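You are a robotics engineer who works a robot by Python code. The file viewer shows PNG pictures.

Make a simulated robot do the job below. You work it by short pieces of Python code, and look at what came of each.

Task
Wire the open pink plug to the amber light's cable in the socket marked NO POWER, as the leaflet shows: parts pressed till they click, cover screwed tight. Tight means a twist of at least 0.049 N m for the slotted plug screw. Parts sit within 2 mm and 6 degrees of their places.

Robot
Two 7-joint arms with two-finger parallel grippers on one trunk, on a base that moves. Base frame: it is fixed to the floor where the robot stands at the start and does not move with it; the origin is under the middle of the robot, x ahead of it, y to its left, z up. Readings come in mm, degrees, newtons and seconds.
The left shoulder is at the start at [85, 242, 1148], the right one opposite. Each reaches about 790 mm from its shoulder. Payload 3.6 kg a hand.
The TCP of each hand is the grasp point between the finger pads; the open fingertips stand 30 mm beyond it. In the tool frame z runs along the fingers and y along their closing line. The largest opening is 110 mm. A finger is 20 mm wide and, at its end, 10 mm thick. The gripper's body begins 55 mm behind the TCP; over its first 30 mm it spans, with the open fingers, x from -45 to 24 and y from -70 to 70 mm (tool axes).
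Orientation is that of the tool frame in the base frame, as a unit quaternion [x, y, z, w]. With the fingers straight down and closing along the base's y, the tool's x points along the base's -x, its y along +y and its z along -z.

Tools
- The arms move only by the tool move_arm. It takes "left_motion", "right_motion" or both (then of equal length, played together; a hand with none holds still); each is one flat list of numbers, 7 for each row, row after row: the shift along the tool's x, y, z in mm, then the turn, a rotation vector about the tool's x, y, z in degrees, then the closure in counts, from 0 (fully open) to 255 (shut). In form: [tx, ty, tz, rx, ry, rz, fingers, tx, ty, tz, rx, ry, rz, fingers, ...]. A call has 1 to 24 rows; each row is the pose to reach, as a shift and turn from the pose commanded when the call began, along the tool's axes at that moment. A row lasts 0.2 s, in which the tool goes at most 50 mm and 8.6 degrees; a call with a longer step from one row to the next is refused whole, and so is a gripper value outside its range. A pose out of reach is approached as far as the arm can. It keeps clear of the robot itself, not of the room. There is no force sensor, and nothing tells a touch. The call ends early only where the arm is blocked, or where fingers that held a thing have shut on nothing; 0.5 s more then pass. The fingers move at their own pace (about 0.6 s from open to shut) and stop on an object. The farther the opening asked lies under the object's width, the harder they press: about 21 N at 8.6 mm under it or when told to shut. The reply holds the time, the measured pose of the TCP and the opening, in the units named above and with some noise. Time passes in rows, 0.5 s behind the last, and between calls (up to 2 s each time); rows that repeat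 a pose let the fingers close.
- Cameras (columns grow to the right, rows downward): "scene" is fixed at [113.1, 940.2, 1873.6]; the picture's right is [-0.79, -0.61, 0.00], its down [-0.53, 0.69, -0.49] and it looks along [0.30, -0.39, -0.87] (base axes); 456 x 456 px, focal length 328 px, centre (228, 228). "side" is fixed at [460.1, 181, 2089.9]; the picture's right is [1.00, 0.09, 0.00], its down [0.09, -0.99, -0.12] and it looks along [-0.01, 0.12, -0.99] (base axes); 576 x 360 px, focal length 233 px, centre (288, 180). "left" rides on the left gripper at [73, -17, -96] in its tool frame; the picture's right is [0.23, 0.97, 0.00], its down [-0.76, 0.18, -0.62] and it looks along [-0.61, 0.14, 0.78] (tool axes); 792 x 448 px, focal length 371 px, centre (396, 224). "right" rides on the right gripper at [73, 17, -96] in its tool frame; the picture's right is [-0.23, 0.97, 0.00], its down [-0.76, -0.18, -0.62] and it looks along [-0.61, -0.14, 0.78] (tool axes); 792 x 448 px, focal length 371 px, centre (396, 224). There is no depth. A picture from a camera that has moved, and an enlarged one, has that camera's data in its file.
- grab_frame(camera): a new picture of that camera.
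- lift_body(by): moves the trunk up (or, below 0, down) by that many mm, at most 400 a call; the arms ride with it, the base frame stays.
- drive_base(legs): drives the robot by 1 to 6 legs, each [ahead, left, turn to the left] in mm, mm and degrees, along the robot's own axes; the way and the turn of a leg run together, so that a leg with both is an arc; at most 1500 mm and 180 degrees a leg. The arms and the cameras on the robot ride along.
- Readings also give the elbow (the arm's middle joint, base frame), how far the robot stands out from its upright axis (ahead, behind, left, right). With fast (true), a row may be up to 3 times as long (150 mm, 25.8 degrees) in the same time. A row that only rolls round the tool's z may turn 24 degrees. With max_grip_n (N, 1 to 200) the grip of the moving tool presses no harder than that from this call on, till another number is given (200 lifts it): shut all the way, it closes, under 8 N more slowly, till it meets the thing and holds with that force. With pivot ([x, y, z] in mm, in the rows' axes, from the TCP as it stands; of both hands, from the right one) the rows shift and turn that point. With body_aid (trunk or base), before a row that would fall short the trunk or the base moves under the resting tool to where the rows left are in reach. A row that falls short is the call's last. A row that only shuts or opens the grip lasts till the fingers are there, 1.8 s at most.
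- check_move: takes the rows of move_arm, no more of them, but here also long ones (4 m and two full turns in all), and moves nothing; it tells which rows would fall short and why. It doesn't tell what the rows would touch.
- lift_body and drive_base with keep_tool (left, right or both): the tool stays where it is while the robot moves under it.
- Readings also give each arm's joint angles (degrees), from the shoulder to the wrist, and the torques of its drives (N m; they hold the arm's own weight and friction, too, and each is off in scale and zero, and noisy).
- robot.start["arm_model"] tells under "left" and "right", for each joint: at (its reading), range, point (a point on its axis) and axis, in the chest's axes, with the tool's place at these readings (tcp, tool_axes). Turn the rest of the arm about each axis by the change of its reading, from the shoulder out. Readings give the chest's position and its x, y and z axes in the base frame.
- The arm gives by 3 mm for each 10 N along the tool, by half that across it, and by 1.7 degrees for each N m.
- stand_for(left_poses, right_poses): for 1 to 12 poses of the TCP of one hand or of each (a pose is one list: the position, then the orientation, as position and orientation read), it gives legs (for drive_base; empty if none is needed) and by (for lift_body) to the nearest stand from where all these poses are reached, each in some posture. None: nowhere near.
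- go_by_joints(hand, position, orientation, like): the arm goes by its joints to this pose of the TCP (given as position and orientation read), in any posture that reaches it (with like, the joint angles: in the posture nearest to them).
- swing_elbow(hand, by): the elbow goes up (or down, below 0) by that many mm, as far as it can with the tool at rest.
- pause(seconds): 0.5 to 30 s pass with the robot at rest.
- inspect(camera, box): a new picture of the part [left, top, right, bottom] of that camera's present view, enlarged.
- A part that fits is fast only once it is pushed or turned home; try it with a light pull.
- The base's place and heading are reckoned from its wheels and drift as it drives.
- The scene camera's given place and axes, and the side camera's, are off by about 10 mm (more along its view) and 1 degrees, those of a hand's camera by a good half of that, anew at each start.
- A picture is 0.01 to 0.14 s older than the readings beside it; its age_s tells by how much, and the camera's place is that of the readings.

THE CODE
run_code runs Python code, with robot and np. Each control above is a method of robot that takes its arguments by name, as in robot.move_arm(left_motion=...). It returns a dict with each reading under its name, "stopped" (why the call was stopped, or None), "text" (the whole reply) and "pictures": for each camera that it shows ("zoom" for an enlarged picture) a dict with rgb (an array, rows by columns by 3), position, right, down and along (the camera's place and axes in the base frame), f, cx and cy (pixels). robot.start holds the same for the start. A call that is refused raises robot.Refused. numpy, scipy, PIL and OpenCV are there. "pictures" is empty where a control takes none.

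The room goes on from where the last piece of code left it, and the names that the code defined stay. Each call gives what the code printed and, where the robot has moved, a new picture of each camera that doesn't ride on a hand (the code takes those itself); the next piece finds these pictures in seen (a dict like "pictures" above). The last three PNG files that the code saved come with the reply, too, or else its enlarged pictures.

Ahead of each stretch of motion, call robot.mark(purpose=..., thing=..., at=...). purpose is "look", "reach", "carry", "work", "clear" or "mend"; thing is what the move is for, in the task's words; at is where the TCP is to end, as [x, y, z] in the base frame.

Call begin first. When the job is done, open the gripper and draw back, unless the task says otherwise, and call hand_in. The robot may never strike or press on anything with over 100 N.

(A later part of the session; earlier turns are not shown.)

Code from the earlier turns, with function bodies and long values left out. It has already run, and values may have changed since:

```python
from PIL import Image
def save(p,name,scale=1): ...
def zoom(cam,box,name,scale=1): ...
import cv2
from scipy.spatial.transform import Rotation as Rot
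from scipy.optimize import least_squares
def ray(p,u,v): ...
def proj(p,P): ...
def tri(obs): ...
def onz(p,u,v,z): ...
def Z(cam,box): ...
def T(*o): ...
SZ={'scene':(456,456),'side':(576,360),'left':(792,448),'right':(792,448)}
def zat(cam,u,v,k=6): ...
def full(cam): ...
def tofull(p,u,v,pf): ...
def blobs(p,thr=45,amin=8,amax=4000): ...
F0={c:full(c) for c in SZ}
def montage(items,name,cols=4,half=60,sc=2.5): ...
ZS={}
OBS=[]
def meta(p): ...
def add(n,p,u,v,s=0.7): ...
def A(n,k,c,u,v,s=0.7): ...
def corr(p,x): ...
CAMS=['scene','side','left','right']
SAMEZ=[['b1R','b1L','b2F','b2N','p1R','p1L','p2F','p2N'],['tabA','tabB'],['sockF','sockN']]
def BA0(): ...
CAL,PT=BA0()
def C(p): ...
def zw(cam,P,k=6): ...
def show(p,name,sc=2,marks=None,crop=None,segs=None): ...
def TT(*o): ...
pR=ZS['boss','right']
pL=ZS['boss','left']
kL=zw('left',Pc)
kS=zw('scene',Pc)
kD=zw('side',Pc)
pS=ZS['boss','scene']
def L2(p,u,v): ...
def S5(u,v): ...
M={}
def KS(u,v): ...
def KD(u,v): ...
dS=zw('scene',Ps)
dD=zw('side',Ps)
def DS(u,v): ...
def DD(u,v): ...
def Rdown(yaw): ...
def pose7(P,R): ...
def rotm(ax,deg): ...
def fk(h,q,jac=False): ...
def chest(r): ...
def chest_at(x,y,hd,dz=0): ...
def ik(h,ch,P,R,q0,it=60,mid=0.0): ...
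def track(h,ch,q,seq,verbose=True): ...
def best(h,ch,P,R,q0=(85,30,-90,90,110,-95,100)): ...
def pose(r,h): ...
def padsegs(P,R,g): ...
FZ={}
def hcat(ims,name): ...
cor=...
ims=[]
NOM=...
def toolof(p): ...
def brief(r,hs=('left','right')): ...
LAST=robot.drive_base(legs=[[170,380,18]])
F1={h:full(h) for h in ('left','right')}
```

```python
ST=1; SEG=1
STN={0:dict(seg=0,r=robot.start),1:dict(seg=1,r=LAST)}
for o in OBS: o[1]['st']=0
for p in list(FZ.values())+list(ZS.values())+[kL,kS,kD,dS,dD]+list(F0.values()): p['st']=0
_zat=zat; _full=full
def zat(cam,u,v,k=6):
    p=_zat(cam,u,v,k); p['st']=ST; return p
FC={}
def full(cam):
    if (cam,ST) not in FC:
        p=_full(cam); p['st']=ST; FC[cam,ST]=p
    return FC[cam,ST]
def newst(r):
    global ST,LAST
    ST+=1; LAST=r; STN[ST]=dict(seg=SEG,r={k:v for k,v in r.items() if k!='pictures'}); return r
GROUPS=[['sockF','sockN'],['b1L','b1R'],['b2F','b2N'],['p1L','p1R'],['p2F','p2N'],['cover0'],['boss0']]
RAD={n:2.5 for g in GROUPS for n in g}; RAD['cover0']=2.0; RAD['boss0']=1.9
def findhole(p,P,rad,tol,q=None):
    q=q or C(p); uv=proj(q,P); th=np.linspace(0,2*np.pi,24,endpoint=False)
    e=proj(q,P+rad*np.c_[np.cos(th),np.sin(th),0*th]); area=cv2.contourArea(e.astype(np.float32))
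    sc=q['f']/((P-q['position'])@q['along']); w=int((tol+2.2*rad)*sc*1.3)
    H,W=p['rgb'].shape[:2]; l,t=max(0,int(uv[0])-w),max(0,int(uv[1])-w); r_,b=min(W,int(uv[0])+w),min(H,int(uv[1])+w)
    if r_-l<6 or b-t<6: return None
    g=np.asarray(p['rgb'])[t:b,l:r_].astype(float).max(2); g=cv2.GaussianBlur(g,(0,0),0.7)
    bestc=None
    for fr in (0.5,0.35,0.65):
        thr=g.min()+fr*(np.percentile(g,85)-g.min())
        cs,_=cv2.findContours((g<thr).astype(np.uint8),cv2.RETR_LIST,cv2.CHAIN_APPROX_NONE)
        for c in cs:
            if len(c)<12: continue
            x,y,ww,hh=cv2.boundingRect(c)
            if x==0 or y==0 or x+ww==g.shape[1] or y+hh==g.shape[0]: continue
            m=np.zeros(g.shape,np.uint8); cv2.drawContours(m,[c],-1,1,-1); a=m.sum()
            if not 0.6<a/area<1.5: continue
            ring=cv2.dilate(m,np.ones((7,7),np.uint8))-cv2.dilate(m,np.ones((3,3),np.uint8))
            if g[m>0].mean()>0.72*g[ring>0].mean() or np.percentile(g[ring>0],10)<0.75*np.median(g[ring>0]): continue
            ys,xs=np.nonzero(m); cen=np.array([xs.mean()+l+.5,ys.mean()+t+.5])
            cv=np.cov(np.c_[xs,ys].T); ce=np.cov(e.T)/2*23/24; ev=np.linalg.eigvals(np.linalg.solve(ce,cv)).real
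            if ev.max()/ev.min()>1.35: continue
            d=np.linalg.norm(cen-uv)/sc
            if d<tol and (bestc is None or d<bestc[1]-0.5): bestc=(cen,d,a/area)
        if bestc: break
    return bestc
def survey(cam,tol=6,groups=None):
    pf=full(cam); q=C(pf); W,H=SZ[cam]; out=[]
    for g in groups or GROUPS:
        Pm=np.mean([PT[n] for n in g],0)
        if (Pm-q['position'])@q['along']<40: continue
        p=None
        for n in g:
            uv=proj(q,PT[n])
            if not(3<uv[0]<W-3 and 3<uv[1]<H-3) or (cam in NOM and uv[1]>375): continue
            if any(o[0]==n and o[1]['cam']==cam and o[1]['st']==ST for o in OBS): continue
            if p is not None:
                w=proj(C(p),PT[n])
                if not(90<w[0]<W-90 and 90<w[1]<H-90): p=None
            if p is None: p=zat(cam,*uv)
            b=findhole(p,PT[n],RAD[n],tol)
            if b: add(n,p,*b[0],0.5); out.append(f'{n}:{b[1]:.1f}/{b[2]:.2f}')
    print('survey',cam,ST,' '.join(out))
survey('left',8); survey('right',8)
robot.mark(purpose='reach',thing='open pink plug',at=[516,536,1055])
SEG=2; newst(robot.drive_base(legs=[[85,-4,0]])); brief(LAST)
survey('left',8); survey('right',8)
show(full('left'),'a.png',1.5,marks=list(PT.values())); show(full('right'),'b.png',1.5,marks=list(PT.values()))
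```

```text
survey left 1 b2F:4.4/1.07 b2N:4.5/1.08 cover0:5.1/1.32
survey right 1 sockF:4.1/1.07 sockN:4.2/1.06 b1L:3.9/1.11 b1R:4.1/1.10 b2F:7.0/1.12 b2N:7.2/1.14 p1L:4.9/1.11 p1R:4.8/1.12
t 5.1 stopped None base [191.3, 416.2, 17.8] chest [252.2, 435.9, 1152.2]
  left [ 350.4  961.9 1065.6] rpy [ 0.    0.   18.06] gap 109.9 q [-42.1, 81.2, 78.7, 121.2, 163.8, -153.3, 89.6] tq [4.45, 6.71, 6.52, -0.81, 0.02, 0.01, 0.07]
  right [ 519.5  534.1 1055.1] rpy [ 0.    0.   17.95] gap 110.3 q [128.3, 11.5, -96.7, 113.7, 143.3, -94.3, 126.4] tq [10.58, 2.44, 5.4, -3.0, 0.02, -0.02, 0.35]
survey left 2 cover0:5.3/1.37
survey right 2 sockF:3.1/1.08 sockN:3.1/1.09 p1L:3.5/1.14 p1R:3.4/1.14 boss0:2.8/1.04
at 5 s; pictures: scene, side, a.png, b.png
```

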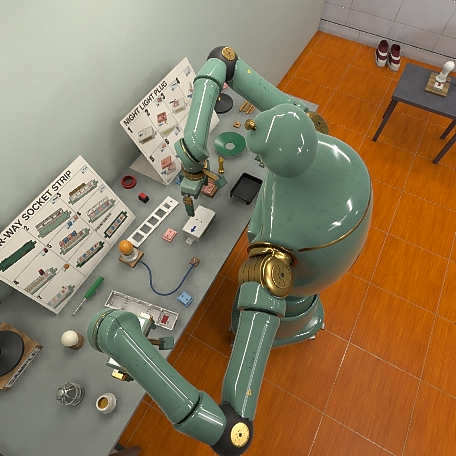

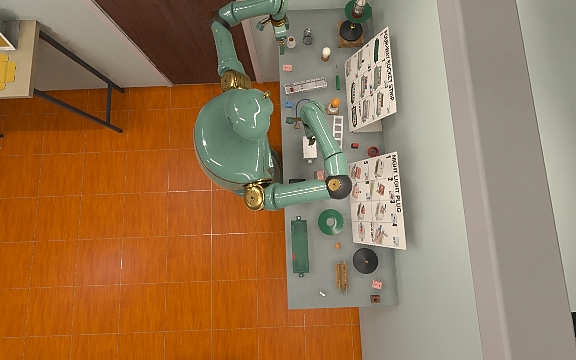

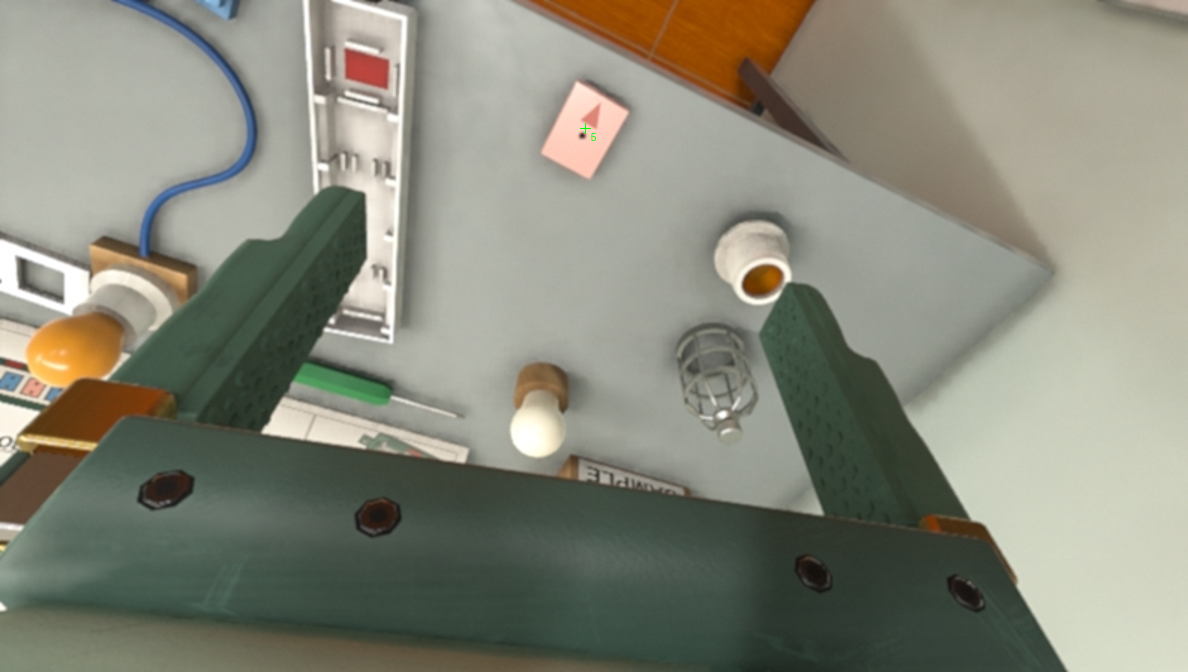

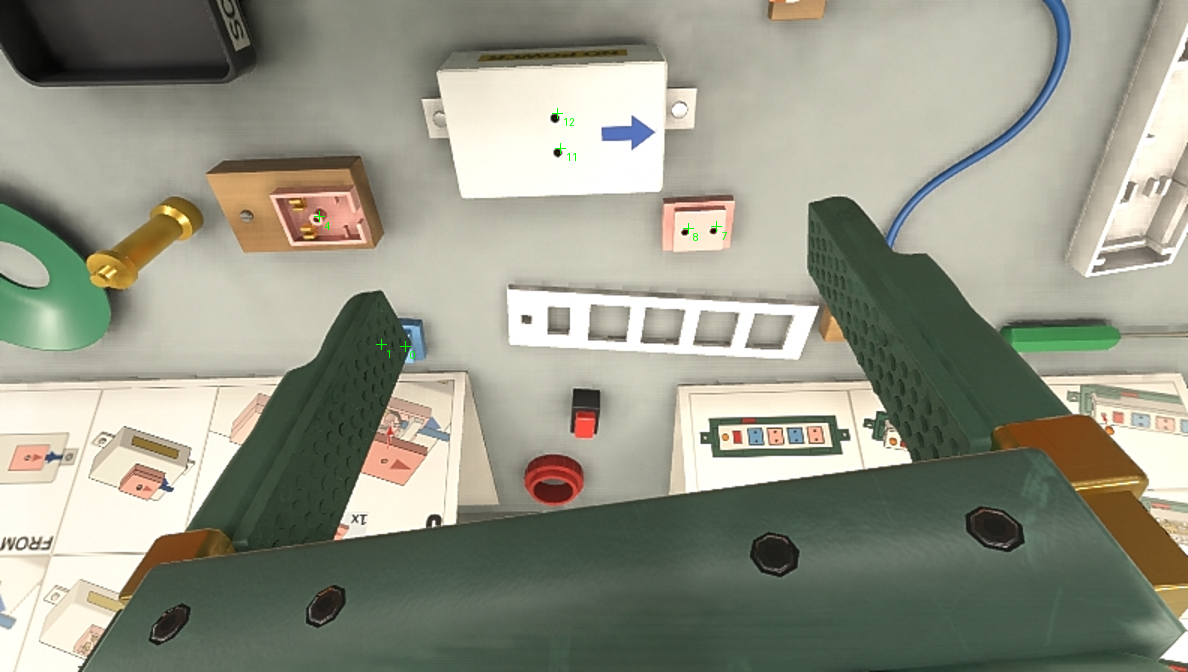

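```python
from scipy.sparse import lil_matrix
def rv(v): return cv2.Rodrigues(np.radians(np.asarray(v,float)))[0]
MEAS={}
def meas(h,st):
    if (h,st) not in MEAS:
        p=FC.get((h,st)) or (F0[h] if st==0 else None)
        if p is None and st==ST: p=full(h)
        P1,R1=pose(STN[st]['r'],h)
        if p is None: return P1,R1
        P,R=toolof(p); MEAS[h,st]=((P+P1)/2,Rot.from_matrix([R,R1]).mean([2,1]).as_matrix())
    return MEAS[h,st]
FIX={c:(F0[c]['position'],Rot.from_matrix(np.stack([F0[c]['right'],F0[c]['down'],F0[c]['along']],1)).as_matrix()) for c in ('scene','side')}
V={('m',c):np.zeros(6) for c in CAMS}
for c in FIX: V['m',c]=np.r_[FIX[c][1]@CAL[c][:3],CAL[c][3:]]
V['w']=np.array([9.7])
FOBS=[(h,meta(FZ[h,s]),s,sx,110.0,np.array(uv)/1.5+[196,0]) for h in cor for (s,sx),uv in cor[h].items()]
WSEG=2
def tool(h,st=None,V_=None):
    V_=V_ or V; st=ST if st is None else st
    P,R=meas(h,st); e=V_.get(('e',h,st))
    if e is not None: P=P+e[:3]; R=rv(e[3:])@R
    s=V_.get(('s',STN[st]['seg']))
    if s is not None:
        Rz=rv([0,0,s[2]]); c=np.array([150,400,0]); P=Rz@(P-c)+c+[s[0],s[1],0]; R=Rz@R
    return P,R
def mount(h,V_=None):
    m=(V_ or V)['m',h]; return NOM[h][0]+m[:3],NOM[h][1]@rv(m[3:])
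def campose(cam,st,V_=None):
    V_=V_ or V
    if cam in FIX:
        m=V_['m',cam]; return FIX[cam][0]+m[:3],FIX[cam][1]@rv(m[3:])
    P,R=tool(cam,st,V_); t,B=mount(cam,V_); return P+R@t,R@B
def withpose(p,c,B):
    q=dict(p); q['position']=c; q['right'],q['down'],q['along']=B.T; return q
def C(p): return withpose(p,*campose(p['cam'],p['st']))
def CT(p): return withpose(p,*mount(p['cam']))
DIST=[(a,b,19.0,0.1) for a,b in GROUPS[:5]]
def BA(verbose=True,iters=6):
    for n in {o[0] for o in OBS}:
        if ('p',n) not in V: V['p',n]=np.array(PT[n],float)
    views={}
    for o in OBS: views.setdefault((o[1]['cam'],o[1]['st'] if o[1]['cam'] in NOM else 0),[]).append(o)
    blocks=[]
    for (cam,st),os_ in views.items():
        keys=[('m',cam)]+list({('p',o[0]) for o in os_})
        if cam in NOM:
            V.setdefault(('e',cam,st),np.zeros(6)); keys.append(('e',cam,st)); sg=STN[st]['seg']
            if sg!=WSEG: V.setdefault(('s',sg),np.zeros(3)); keys.append(('s',sg))
        K=np.array([[o[1]['f'],o[1]['cx'],o[1]['cy'],o[2],o[3],o[4]] for o in os_])
        def f(cam=cam,st=st,os_=os_,K=K):
            c,B=campose(cam,st); d=(np.array([V['p',o[0]] for o in os_])-c)@B
            return ((d[:,:2]/d[:,2:]*K[:,:1]+K[:,1:3]-K[:,3:5])/K[:,5:]).ravel()
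        blocks.append((keys,f,(cam,st,[o[0] for o in os_])))
    for h,p,s,sx,g,uv in FOBS:
        blocks.append(([('m',h),'w'],lambda h=h,p=p,s=s,sx=sx,g=g,uv=uv:(proj(CT(p),[sx*V['w'][0],s*g/2,30])-uv)/2.5,None))
    for k in list(V):
        sg=None
        if k[0]=='m': sg=np.array([7,7,12,.7,.7,.7]) if k[1] in FIX else np.array([4,4,4,.4,.4,.4])
        if k[0]=='e': sg=np.array([.55,.55,.55,.07,.07,.07])
        if k[0]=='s': sg=np.array([6,6,.5]) if k[1]==0 else np.array([2,2,.2]) if k[1]==1 else np.array([5,5,.4])
        if sg is not None: blocks.append(([k],lambda k=k,sg=sg:V[k]/sg,None))
    for g in SAMEZ:
        def f(g=g):
            z=np.array([V['p',n][2] for n in g]); return (z-z.mean())/0.1
        blocks.append(([('p',n) for n in g],f,None))
    for a,b,d,s in DIST: blocks.append(([('p',a),('p',b)],lambda a=a,b=b,d=d,s=s:np.array([(np.linalg.norm(V['p',a]-V['p',b])-d)/s]),None))
    idx={};n=0
    for k in V: idx[k]=n; n+=len(V[k])
    for it in range(iters):
        H=np.eye(n)*1e-8; g=np.zeros(n); cost=0
        for keys,f,_ in blocks:
            r0=f(); cols=[];J=[]
            for k in keys:
                for j in range(len(V[k])):
                    V[k][j]+=1e-4; J.append((f()-r0)/1e-4); V[k][j]-=1e-4; cols.append(idx[k]+j)
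            J=np.array(J).T; w=1/np.maximum(1,np.abs(r0)/2.5)
            H[np.ix_(cols,cols)]+=J.T@(J*w[:,None]); g[cols]+=J.T@(w*r0); cost+=r0@r0
        dx=-np.linalg.solve(H,g)
        for k in V: V[k]+=dx[idx[k]:idx[k]+len(V[k])]
        if np.abs(dx).max()<0.01: break
    sd=np.sqrt(np.diag(np.linalg.inv(H)))
    for k in V:
        if k[0]=='p': PT[k[1]]=V[k].copy()
    for k in V:
        if verbose is True or (verbose and (k[0]=='m' and k[1] in NOM or k[0]=='e' and k[2]==ST or k[0]=='p' and k[1] in verbose)): print(k,V[k].round(2),'+-',sd[idx[k]:idx[k]+len(V[k])].round(2))
    for keys,f,lab in blocks:
        r=f()
        if np.abs(r).max()>3.5: print('big',lab or keys,r.round(1))
    print('cost',round(cost,1))
PT0={k:v.copy() for k,v in PT.items()}
add('screw0',pR,607/2,529/2,1.5); add('screw0',pL,346/2,371/2,1.5); add('screw0',pS,140+635/5,130+276/5,1); PT['screw0']=M['screwTop'][0]
BA()
```

```text
('m', 'scene') [ 1.58  8.05 -6.14 -0.44  1.12  1.03] +- [2.53 1.66 2.08 0.11 0.12 0.1 ]
('m', 'side') [  4.35  -4.3  -25.68  -0.16  -0.24   0.33] +- [4.95 3.19 2.21 0.13 0.23 0.1 ]
('m', 'left') [ 4.99  2.42  0.01 -0.33  0.05 -0.17] +- [0.32 0.36 0.33 0.12 0.12 0.07]
('m', 'right') [ 4.55  2.12  3.57 -0.31 -0.15 -0.11] +- [0.32 0.28 0.31 0.12 0.09 0.07]
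w [9.69] +- [0.1]
('p', 'grip0') [ 670.3  -242.81  807.41] +- [1.83 1.9  1.2 ]
('p', 'b2N') [404.38 763.09 813.31] +- [0.61 0.63 0.67]
('p', 'boss0') [616.62 365.96 829.35] +- [0.89 0.76 0.63]
('p', 'screw0') [623.47 317.3  821.51] +- [1.01 0.82 0.71]
('p', 'p1R') [613.57 602.42 813.31] +- [0.77 0.64 0.69]
('p', 'cover0') [389.15 982.03 807.27] +- [0.83 0.76 1.59]
('p', 'tabB') [ 555.73 -161.8   803.15] +- [1.62 1.56 0.97]
('p', 'tabA') [519.68 130.14 803.16] +- [1.17 0.97 0.96]
('p', 'b1R') [733.81 381.03 813.35] +- [1.04 0.88 0.68]
('p', 'p1L') [611.02 621.26 813.31] +- [0.76 0.64 0.69]
('p', 'sockF') [557.24 515.95 838.48] +- [0.7  0.58 0.67]
('p', 'sockN') [538.38 513.62 838.47] +- [0.69 0.57 0.68]
('p', 'b2F') [423.38 762.19 813.3 ] +- [0.61 0.63 0.69]
('p', 'p2F') [ 958.73 -175.59  813.31] +- [1.98 1.93 0.69]
('p', 'p2N') [ 939.91 -172.98  813.31] +- [1.98 1.92 0.69]
('p', 'b1L') [733.95 399.96 813.27] +- [1.03 0.87 0.69]
('e', 'left', 0) [ 0.01  0.13  0.24  0.   -0.02  0.01] +- [0.49 0.51 0.41 0.06 0.07 0.06]
('s', 0) [ 1.13  0.44 -0.19] +- [0.9  0.97 0.1 ]
('e', 'right', 0) [ 0.   -0.13 -0.18 -0.02  0.01 -0.01] +- [0.49 0.51 0.5  0.06 0.06 0.06]
('e', 'left', 1) [ 0.16 -0.31 -0.02 -0.03 -0.01 -0.01] +- [0.48 0.48 0.48 0.07 0.07 0.06]
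('s', 1) [-0.13 -0.17  0.05] +- [0.74 0.73 0.08]
('e', 'right', 1) [-0.17  0.3   0.28  0.03 -0.01  0.02] +- [0.47 0.48 0.36 0.05 0.06 0.06]
('e', 'left', 2) [-0.25  0.26 -0.03  0.02  0.02  0.  ] +- [0.49 0.48 0.54 0.07 0.07 0.07]
('e', 'right', 2) [ 0.21 -0.27 -0.22 -0.01 -0.01 -0.  ] +- [0.48 0.47 0.4  0.06 0.06 0.06]
cost 30.6
at 5 s; pictures: none, as the robot has not moved
```

```python
CMD={h:[*meas(h,ST),110.0] for h in NOM}
for h in CMD: CMD[h][1]=Rdown(18.03 if h=='left' else 17.93)
def cnt(g): return float(np.clip(255*(1-g/110),0,255))
def angle(Ra,Rb): return np.degrees(Rot.from_matrix(Rb@Ra.T).magnitude())
def plan(h,wps,v=42,w=7.6,n=None,smooth=0.12,ease=True):
    K=[tuple(CMD[h])]
    for x in wps:
        x=list(x)+[None]*(4-len(x))
        K.append((K[-1][0] if x[0] is None else np.array(x[0],float),K[-1][1] if x[1] is None else x[1],K[-1][2] if x[2] is None else x[2],x[3] or v))
    T=[0]
    for a,b in zip(K,K[1:]): T.append(T[-1]+max(np.linalg.norm(b[0]-a[0])/b[3],angle(a[1],b[1])/w,0.3))
    T=np.array(T); rvs=[Rot.from_matrix(b[1]@a[1].T).as_rotvec() for a,b in zip(K,K[1:])]
    def at(t):
        t=np.clip(t,0,T[-1]); i=min(np.searchsorted(T,t,'right')-1,len(T)-2); s=(t-T[i])/(T[i+1]-T[i]); a,b=K[i],K[i+1]
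        return a[0]+(b[0]-a[0])*s,Rot.from_rotvec(rvs[i]*s).as_matrix()@a[1],a[2]+(b[2]-a[2])*s
    if n is None: n=int(np.ceil(T[-1]+(1.0 if ease and T[-1]>1.5 else 0)))
    st=np.ones(n)
    if ease and n>2: st[0]=st[-1]=0.5
    ts=np.cumsum(st)/st.sum()*T[-1]; out=[]
    for t in ts:
        P,R,g=at(t); d=min(0.8 if smooth else 0,t,T[-1]-t)
        if d>0: P=np.mean([at(t+e)[0] for e in np.linspace(-d,d,7)],0)
        out.append((P,R,g))
    return out
def torows(h,ps):
    P0,R0,_=CMD[h]; rows=[]
    for P,R,g in ps: rows+=list(R0.T@(P-P0))+list(Rot.from_matrix(R0.T@R).as_rotvec(degrees=True))+[cnt(g)]
    return [float(round(x,3)) for x in rows]
def check(**k):
    sub={h:(ps if len(ps)<=24 else [ps[int(i)] for i in np.linspace(0,len(ps)-1,24).round()]) for h,ps in k.items()}
    t=robot.check_move(**{h+'_motion':torows(h,ps) for h,ps in sub.items()})['text']; print('check:',len(list(k.values())[0]),'rows',t); return t.startswith('every row')
def run(opts=None,quiet=False,**k):
    n=len(list(k.values())[0]); nc=int(np.ceil(n/24)); L=int(np.ceil(n/nc))
    for i in range(0,n,L):
        r=robot.move_arm(**{h+'_motion':torows(h,ps[i:i+L]) for h,ps in k.items()},**(opts or {})); newst(r)
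        for c,p in r['pictures'].items(): p['cam']=c; p['st']=ST; FC[c,ST]=p
        for h,ps in k.items(): CMD[h]=list(ps[i:i+L][-1])
        if r['stopped']:
            print('STOPPED',r['text']); break
    if not quiet: brief(r,list(k))
    for h in k: print('  ',h,'meas-cmd',(meas(h,ST)[0]-CMD[h][0]).round(1),'rot',Rot.from_matrix(meas(h,ST)[1]@CMD[h][1].T).as_rotvec(degrees=True).round(2))
    return not r['stopped']
def lookpose(h,cam,target,u=396,v=240,roll=0):
    t,B=mount(h); dt=B@np.array([(u-396)/371,(v-224)/371,1]); dt/=np.linalg.norm(dt)
    dw=np.array(target,float)-cam; dw/=np.linalg.norm(dw)
    def fr(d,z):
        y=np.cross(z,d); y/=np.linalg.norm(y); return np.stack([d,y,np.cross(d,y)],1)
    R=rotm(dw,roll)@fr(dw,np.array([0,0,-1.]))@fr(dt,np.array([0,0,1.])).T
    return np.array(cam)-R@t,R
SOCK=(PT['sockF']+PT['sockN'])/2
ch=chest(LAST)
for ang in (100,110,120,130):
  for dist in (420,470):
    for roll in (-30,0,30):
        cam=SOCK+[dist*np.cos(np.radians(ang)),dist*np.sin(np.radians(ang)),85]
        P,R=lookpose('left',cam,SOCK+[0,0,10],roll=roll,v=250); b=best('left',ch,P,R,(60,70,-70,110,110,-95,60))
        print(ang,dist,roll,'tcp',P.round(0),'margin %.0f j%d'%b[:2],b[2].round(0),'elbow',b[3].round(0))
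```

```text
100 420 -30 tcp [489. 808. 897.] margin 9 j5 [  64.   63.  -63.   97.  155. -112.  -30.] elbow [ 247.  968. 1062.]
100 420 0 tcp [492. 809. 894.] margin 31 j5 [ 50.  73. -51. 112. 133. -85. -59.] elbow [ 190.  976. 1073.]
100 420 30 tcp [496. 809. 894.] margin 23 j4 [ 45.  84. -56. 121. 122. -46. -98.] elbow [ 143.  978. 1113.]
100 470 -30 tcp [481. 856. 899.] margin 4 j5 [  66.   66.  -65.   89.  160. -118.  -36.] elbow [ 237.  973. 1074.]
100 470 0 tcp [484. 857. 897.] margin 23 j5 [ 48.  76. -48. 104. 141. -90. -67.] elbow [ 176.  977. 1083.]
100 470 30 tcp [488. 858. 896.] margin 26 j5 [  45.   88.  -57.  113.  138.  -51. -113.] elbow [ 132.  978. 1129.]
110 420 -30 tcp [439. 793. 897.] margin 16 j5 [ 50.  75. -54. 112. 148. -95. -31.] elbow [ 179.  977. 1080.]
110 420 0 tcp [442. 794. 894.] margin 18 j4 [ 48.  87. -57. 126. 127. -63. -60.] elbow [ 136.  978. 1126.]
110 420 30 tcp [446. 796. 894.] margin 9 j4 [ 43.  97. -65. 135. 106. -26. -88.] elbow [ 105.  971. 1164.]
110 470 -30 tcp [422. 839. 899.] margin 9 j5 [ 48.  80. -53. 106. 155. -99. -39.] elbow [ 161.  979. 1098.]
110 470 0 tcp [425. 841. 897.] margin 24 j4 [ 51.  93. -63. 120. 138. -65. -74.] elbow [ 116.  974. 1150.]
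110 470 30 tcp [429. 842. 896.] margin 16 j4 [  66.  101.  -86.  128.  131.  -33. -113.] elbow [  76.  960. 1169.]
120 420 -30 tcp [393. 770. 897.] margin 18 j4 [ 46.  89. -60. 126. 142. -72. -37.] elbow [ 129.  977. 1132.]
120 420 0 tcp [395. 772. 894.] margin 5 j4 [ 47.  99. -66. 139. 115. -44. -55.] elbow [  97.  968. 1173.]
120 420 30 tcp [399. 774. 894.] margin -12 j4 [ 108.  109. -131.  144.   84.  -34.  -69.] elbow [  28.  934. 1118.]
120 470 -30 tcp [368. 813. 899.] margin 13 j5 [ 52.  96. -69. 121. 151. -75. -49.] elbow [ 105.  971. 1159.]
120 470 0 tcp [370. 815. 897.] margin 10 j4 [ 59. 106. -80. 134. 131. -47. -74.] elbow [  64.  953. 1191.]
120 470 30 tcp [374. 817. 896.] margin 3 j4 [ 17. 117. -61. 141.  54.  11. -55.] elbow [ 107.  947. 1268.]
130 420 -30 tcp [351. 739. 897.] margin 5 j4 [ 49. 100. -73. 139. 134. -51. -39.] elbow [  91.  966. 1174.]
130 420 0 tcp [353. 741. 894.] margin -29 j4 [ 57. 104. -86. 144. 105. -33. -51.] elbow [  69.  956. 1183.]
130 420 30 tcp [356. 744. 894.] margin -56 j3 [ 123.  133. -147.  144.   88.  -45.  -79.] elbow [ -44.  847. 1050.]
130 470 -30 tcp [319. 777. 899.] margin 9 j4 [ 62. 108. -88. 135. 144. -58. -52.] elbow [  53.  947. 1191.]
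130 470 0 tcp [321. 779. 897.] margin -11 j4 [  18.  120.  -63.  144.  164.  -15. -124.] elbow [ 104.  939. 1284.]
130 470 30 tcp [324. 782. 896.] margin -33 j4 [ -8. 122. -63. 144.  76.  41. -97.] elbow [ 164.  955. 1279.]
at 5 s; pictures: none, as the robot has not moved
```

```python
cam=SOCK+[450*np.cos(np.radians(110)),450*np.sin(np.radians(110)),88]
PO,RO=lookpose('left',cam,SOCK+[0,0,10],v=250); print(PO)
Pi=PO+[-15,35,100]
b=best('left',ch,Pi,RO,(60,70,-70,110,110,-95,-60)); print(b)
robot.mark(purpose='look',thing='socket marked NO POWER',at=[float(x) for x in PO])
q7=pose7(Pi,RO)
newst(robot.go_by_joints(hand='left',position=q7[:3],orientation=q7[3:],like=[float(x) for x in b[2]])); brief(LAST)
CMD['left']=[Pi,RO,110.0]
survey('left',5)
show(full('left'),'a.png',1.5,marks=list(PT.values()))
```

```text
[431.946 822.509 898.105]
(np.float64(12.173650216480041), 5, array([ 71.232,  98.511, -63.622, 121.261, 151.826, -84.469, -60.413]), array([  89.   ,  965.29 , 1170.052]))
t 8.9 stopped None base [191.1, 416.2, 17.8] chest [252.0, 436.6, 1150.1]
  left [415.7 857.3 997.3] rpy [  9.77 -36.37 -86.45] gap 109.9 q [-2.3, 68.9, 28.2, 121.2, 151.7, -116.2, -32.6] tq [5.0, 10.27, 6.23, 0.87, 0.41, 0.48, 0.08]
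  right [ 518.2  532.6 1056.2] rpy [ 0.    0.   17.95] gap 110.3 q [128.4, 11.5, -96.5, 113.7, 143.5, -94.5, 126.6] tq [9.69, 2.03, 5.92, -3.33, 0.06, -0.05, 0.38]
survey left 3 sockF:4.1/0.65 sockN:4.1/1.02 b1R:4.8/0.75 p1L:4.6/0.93 p1R:4.6/0.90
at 9 s; pictures: scene, side, a.png
```

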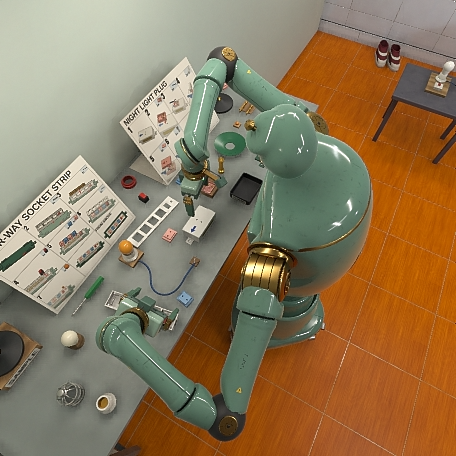

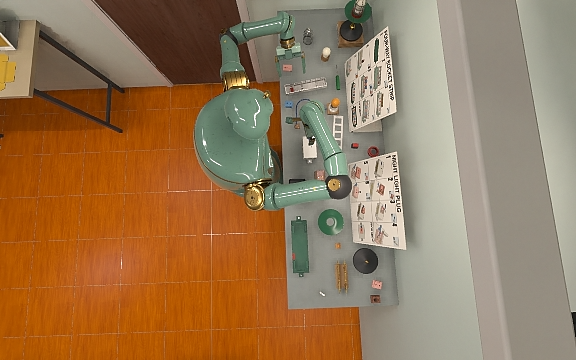

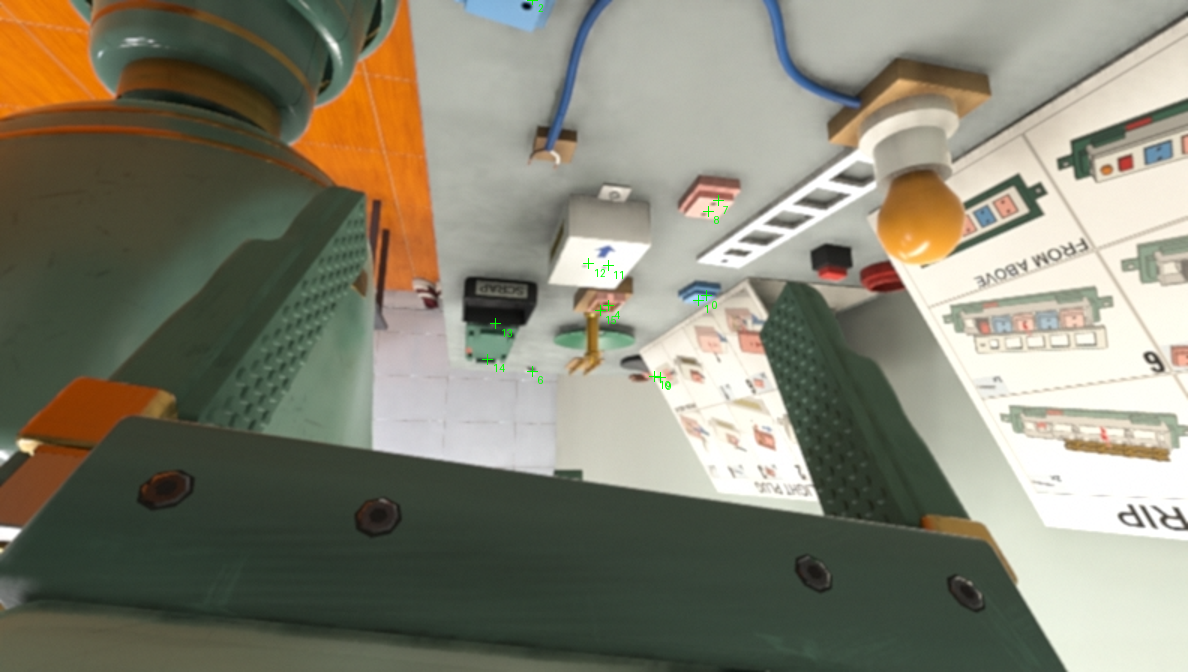

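```python
BA(['sockF','sockN','boss0'])
survey('left',4)
def U(yaw): return rotm([0,0,1],yaw)
YP=7.1
G=PT['boss0']+U(YP)@[0,-9.6,0]; G[2]=PT['boss0'][2]-8.7+30
pr_=plan('right',[(G+[0,0,45],Rdown(YP+90),58)])
pl_=plan('left',[(PO,RO,110)],n=len(pr_))
if check(right=pr_,left=pl_):
    robot.mark(purpose='reach',thing='open pink plug',at=[float(x) for x in G])
    run(right=pr_,left=pl_)
    survey('right',5); survey('left',4)
    BA(['sockF','sockN','boss0'])
    show(full('left'),'a.png',1.5,marks=list(PT.values())); show(full('right'),'b.png',1.5,marks=list(PT.values()))
```

```text
('m', 'left') [ 5.13  2.28 -0.32 -0.29  0.1  -0.2 ] +- [0.23 0.27 0.28 0.06 0.08 0.06]
('m', 'right') [ 4.67  1.98  3.29 -0.27 -0.09 -0.12] +- [0.26 0.28 0.29 0.09 0.09 0.06]
('p', 'boss0') [615.12 366.1  830.4 ] +- [0.73 0.74 0.5 ]
('p', 'sockF') [555.93 515.67 839.47] +- [0.54 0.54 0.49]
('p', 'sockN') [537.09 513.34 839.48] +- [0.53 0.54 0.5 ]
('e', 'left', 3) [ 0.96  1.02 -0.73 -0.   -0.02  0.09] +- [0.42 0.48 0.44 0.06 0.06 0.06]
cost 54.1
survey left 3 b1L:0.2/0.80 b2F:0.5/1.10
check: 12 rows every row is in reach
t 11.9 stopped None base [191.1, 416.2, 17.8] chest [252.1, 436.6, 1150.2]
  right [614.3 355.5 895.6] rpy [-0.07  0.25 97.13] gap 57.0 q [90.0, 50.6, -91.1, 129.4, 112.5, -105.8, 33.3] tq [9.74, 0.4, 5.88, 0.83, -0.04, -0.1, 0.44]
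  left [432.  822.9 898. ] rpy [  9.96 -36.21 -86.5 ] gap 109.9 q [0.2, 54.8, 13.5, 122.9, 131.0, -112.1, -37.9] tq [5.05, 9.55, 5.89, 2.74, 0.48, 0.5, 0.05]
   right meas-cmd [-1.7 -1.1 -0.6] rot [-0.21 -0.05  0.07]
   left meas-cmd [ 0.1 -0.4 -1.8] rot [-0.07 -0.18 -0.06]
survey right 4 b1L:1.2/1.17 b1R:1.3/1.15 boss0:1.2/1.08
survey left 4 sockF:1.2/1.02 sockN:1.2/0.85 b2F:1.5/1.07 b2N:1.5/1.08 p1L:1.5/0.85 p1R:1.4/0.99
('m', 'left') [ 5.36  2.12 -0.44 -0.34  0.14 -0.22] +- [0.21 0.24 0.26 0.05 0.07 0.05]
('m', 'right') [ 4.86  1.96  3.36 -0.34 -0.06 -0.13] +- [0.24 0.25 0.27 0.07 0.07 0.05]
('p', 'boss0') [615.19 366.46 831.03] +- [0.43 0.43 0.34]
('p', 'sockF') [555.98 515.81 840.12] +- [0.34 0.34 0.34]
('p', 'sockN') [537.15 513.48 840.12] +- [0.33 0.34 0.34]
('e', 'right', 4) [-0.37 -0.29 -0.44  0.   -0.    0.03] +- [0.42 0.44 0.36 0.07 0.06 0.06]
('e', 'left', 4) [ 0.13  0.92 -0.25 -0.02 -0.01  0.09] +- [0.31 0.37 0.33 0.05 0.05 0.05]
cost 69.3
at 12 s; pictures: scene, side, a.png, b.png
```

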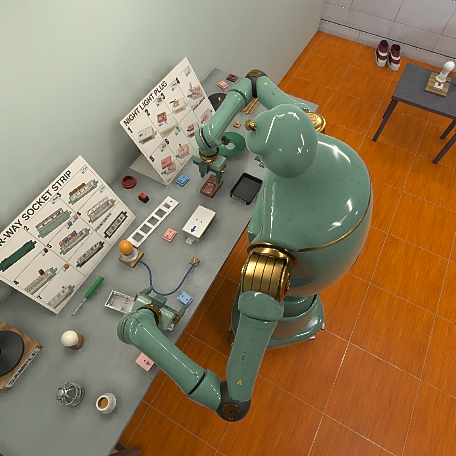

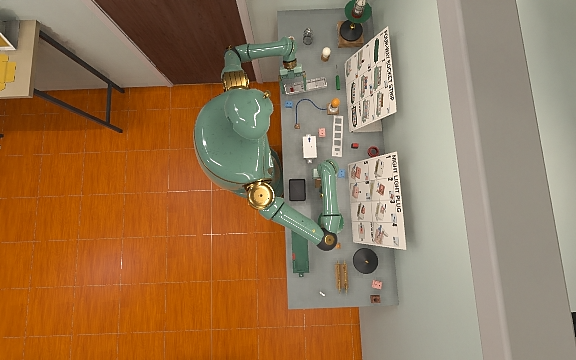

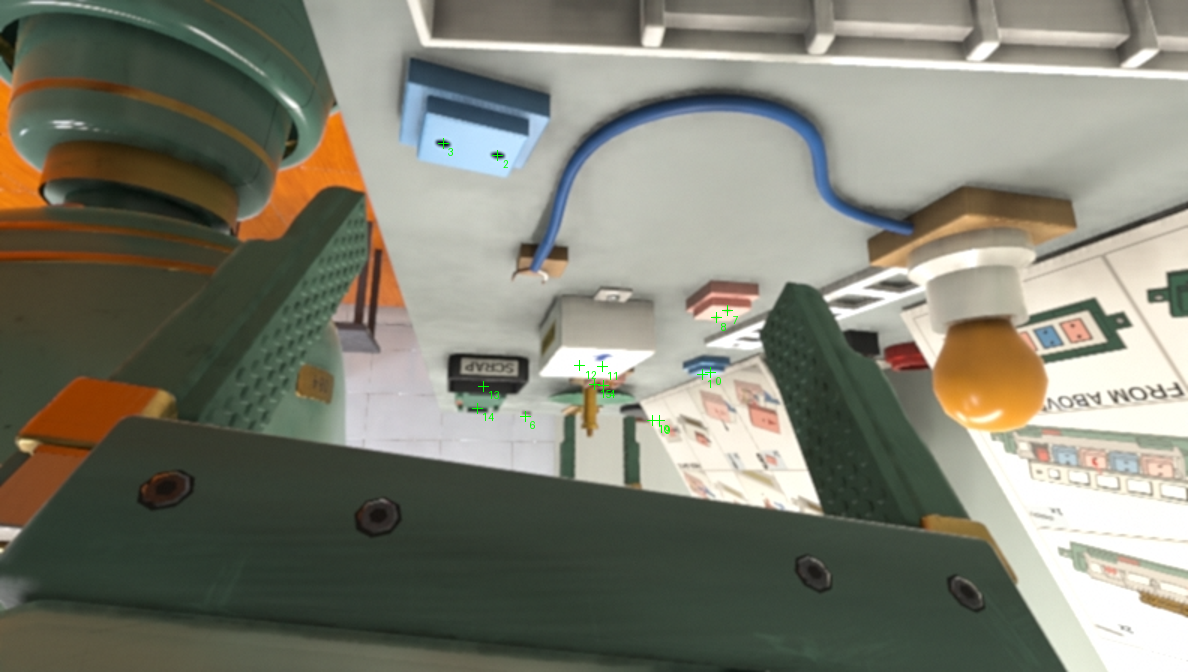

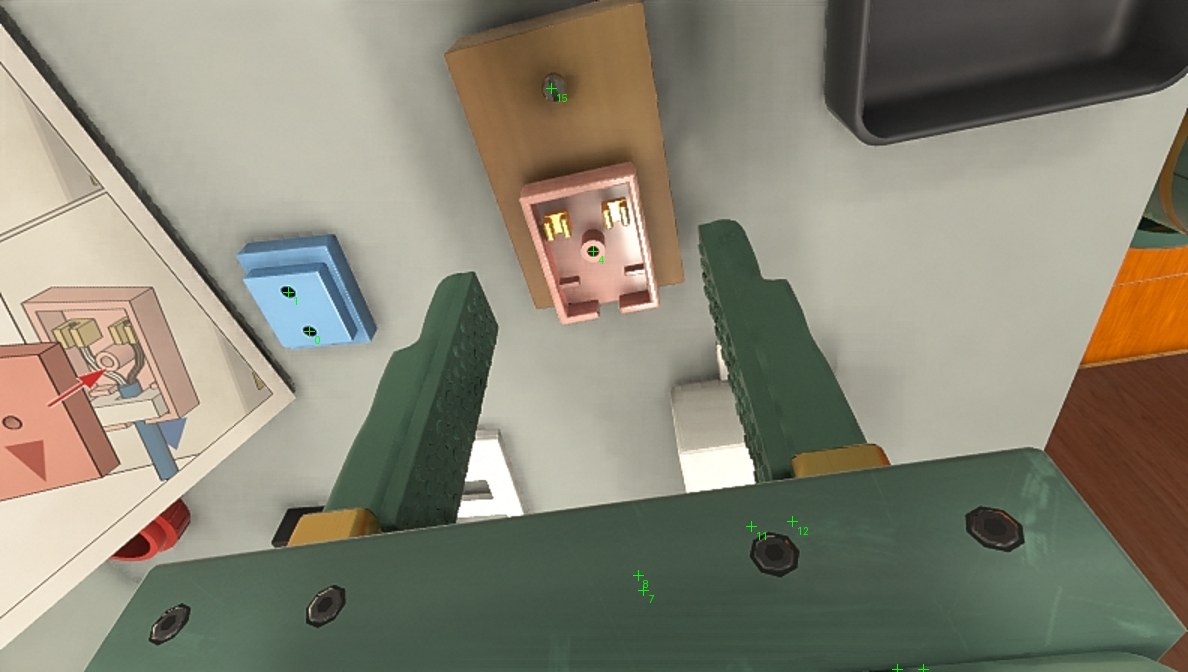

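```python
def boxsegs(P,R,lo,hi):
    S=[];c=lambda i,j,k:P+R@np.array([(lo,hi)[i][0],(lo,hi)[j][1],(lo,hi)[k][2]],float)
    for a in (0,1):
        for b in (0,1): S+=[(c(0,a,b),c(1,a,b)),(c(a,0,b),c(a,1,b)),(c(a,b,0),c(a,b,1))]
    return S
def plugsegs(P,R):
    S=boxsegs(P,R,(-18,-23,-10.7),(18,27,0))
    for s in (-1,1): S+=[(P+R@[s*9.5,-9.6,0],P+R@[s*9.5,-9.6,-29])]
    return S
p=zw('right',PT['boss0']+[0,0,-4],3.2); p4=p; show(p,'a.png',2,segs=plugsegs(PT['boss0'],U(YP)))
p=zat('right',75,255,2.8); show(p,'b.png',2)
p=zw('right',PT['screw0'],6); p4s=p; show(p,'c.png',2,marks=[PT['screw0']])
```

```text
at 12 s; pictures: a.png, b.png, c.png
```

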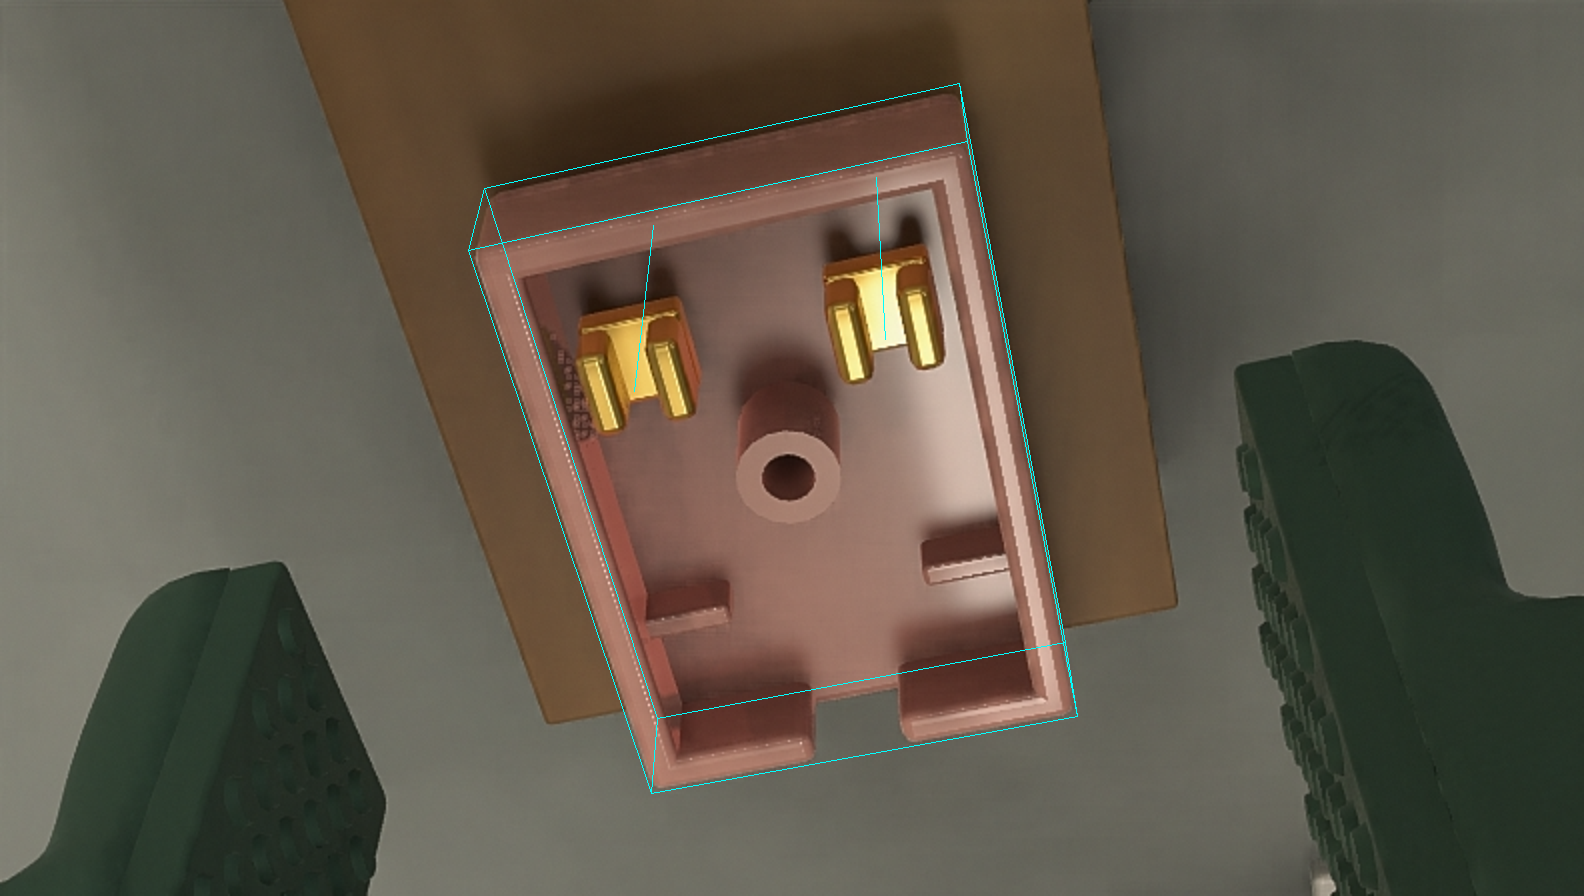

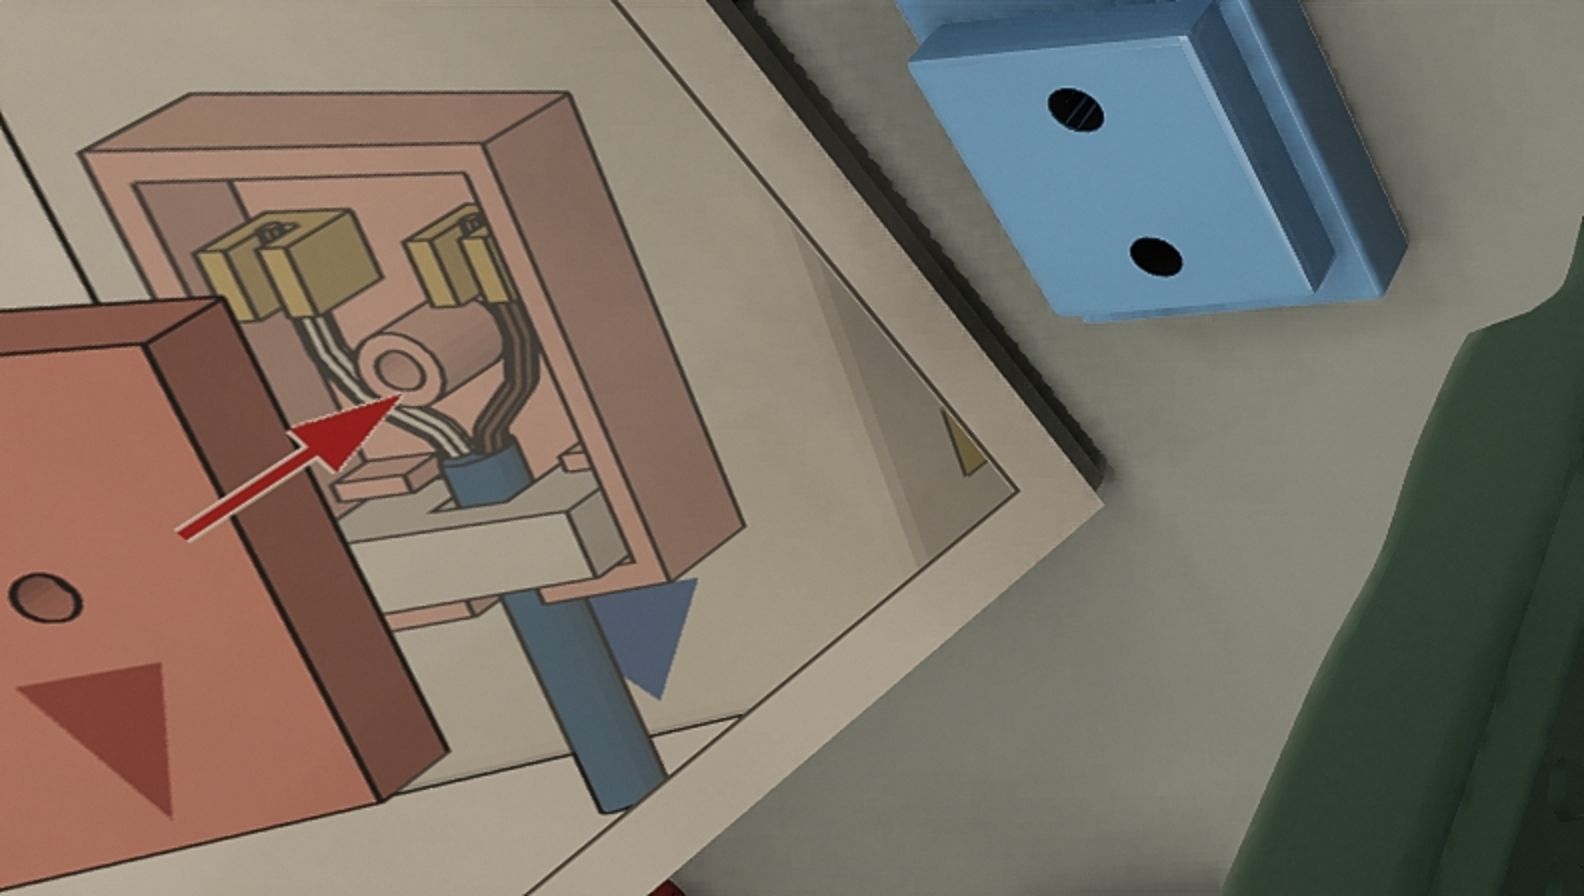

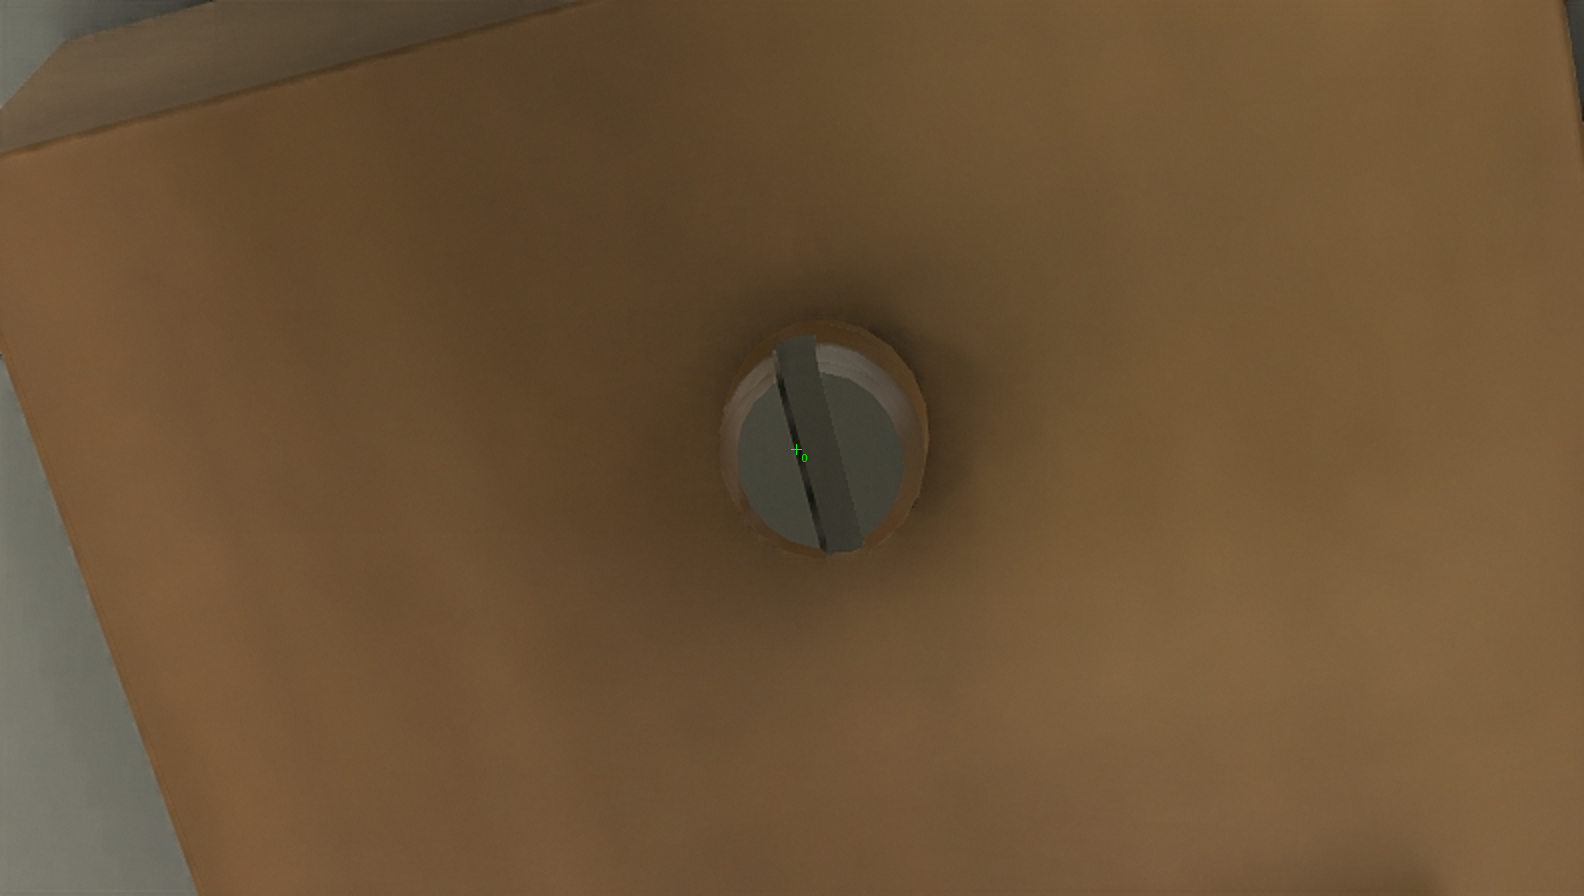

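```python
add('screw0',p4s,821/2,461/2,1.0)
for s,sx,uv in [(-1,1,(282,560)),(-1,-1,(389,802)),(1,1,(1234,365))]: FOBS.append(('right',meta(p4),s,sx,57.0,np.array(uv)/2))
BA(['sockF','sockN','boss0','screw0'])
q=C(p4); zb=PT['boss0'][2]
for n,uv in dict(inFR=(522,277),inNR=(943,181),inNL=(1047,697),inFL=(676,760),outFR=(474,255),outNR=(968,148),outNL=(1075,715),outFL=(654,790),clipFo=(602,394),clipFi=(671,378),clipNi=(851,341),clipNo=(922,327)).items():
    print(n,(U(-YP)@(onz(q,uv[0]/2,uv[1]/2,zb-0.2)-PT['boss0'])).round(2))
P,R=tool('right'); print('tool',P,'cmd',CMD['right'][0])
```

```text
('m', 'left') [ 5.34  2.09 -0.42 -0.34  0.15 -0.22] +- [0.21 0.23 0.26 0.05 0.07 0.05]
('m', 'right') [ 4.81  1.92  3.49 -0.35 -0.03 -0.14] +- [0.23 0.23 0.25 0.07 0.07 0.05]
('p', 'boss0') [615.2  366.55 830.92] +- [0.43 0.43 0.34]
('p', 'screw0') [621.34 318.22 823.5 ] +- [0.47 0.45 0.43]
('p', 'sockF') [555.97 515.9  840.07] +- [0.33 0.34 0.34]
('p', 'sockN') [537.14 513.57 840.07] +- [0.33 0.34 0.34]
('e', 'right', 4) [-0.31 -0.4  -0.24 -0.    0.02  0.06] +- [0.42 0.44 0.35 0.07 0.06 0.06]
('e', 'left', 4) [ 0.13  0.96 -0.27 -0.02 -0.01  0.08] +- [0.31 0.37 0.33 0.05 0.05 0.05]
cost 83.2
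inFR [ 15.   -20.15  -0.2 ]
inNR [-15.8  -20.55  -0.2 ]
inNL [-15.94  24.69  -0.2 ]
inFL [15.17 24.21 -0.2 ]
outFR [ 17.85 -22.53  -0.2 ]
outNR [-17.93 -22.52  -0.2 ]
outNL [-17.89  26.98  -0.2 ]
outFL [17.77 26.85 -0.2 ]
clipFo [11.94 -9.85 -0.2 ]
clipFi [ 6.61 -9.99 -0.2 ]
clipNi [-6.99 -9.98 -0.2 ]
clipNo [-12.26  -9.92  -0.2 ]
tool [614.282 355.102 895.826] cmd [616.307 356.571 896.702]
at 12 s; pictures: none, as the robot has not moved
```

```python
def anchor(h): CMD[h][0]=tool(h)[0].copy()
def mark(purpose,thing,at): robot.mark(purpose=purpose,thing=thing,at=[round(float(x),1) for x in at])
anchor('right')
G=PT['boss0']+U(YP)@[0,-9.8,0]; G[2]=PT['boss0'][2]-8.5+30
ps=plan('right',[(G,Rdown(YP+90),58)],v=18); ps.append((G,Rdown(YP+90),0))
mark('reach','open pink plug',G)
run(right=ps)
GROUPS.remove(['boss0'])
survey('right',4); BA(['boss0'])
p=zw('right',PT['boss0']+[0,0,-4],2.4); p5=p; show(p,'a.png',2,segs=plugsegs(PT['boss0'],U(YP)))
print(tool('right')[0])
```

```text
t 14.2 stopped None base [191.1, 416.2, 17.8] chest [251.9, 436.4, 1150.2]
  right [616.5 356.3 852.2] rpy [ 0.08 -0.09 97.13] gap 35.1 q [83.3, 49.7, -92.0, 126.2, 103.5, -101.8, 29.9] tq [10.12, 1.23, 5.57, 0.68, -0.32, -0.11, 0.33]
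   right meas-cmd [0.3 0.1 0.3] rot [ 0.09 -0.04  0.07]
survey right 5 b1L:0.8/1.16 b1R:0.8/1.15
('m', 'left') [ 5.34  2.09 -0.43 -0.34  0.15 -0.22] +- [0.21 0.23 0.26 0.05 0.06 0.05]
('m', 'right') [ 4.81  1.89  3.5  -0.34 -0.02 -0.13] +- [0.22 0.23 0.25 0.07 0.07 0.05]
('p', 'boss0') [615.06 366.78 831.05] +- [0.37 0.36 0.32]
('e', 'right', 5) [ 0.2  -0.33 -0.24 -0.01  0.01 -0.01] +- [0.4  0.4  0.4  0.07 0.07 0.07]
cost 84.5
[616.899 356.575 852.529]
at 14 s; pictures: scene, side, a.png
```

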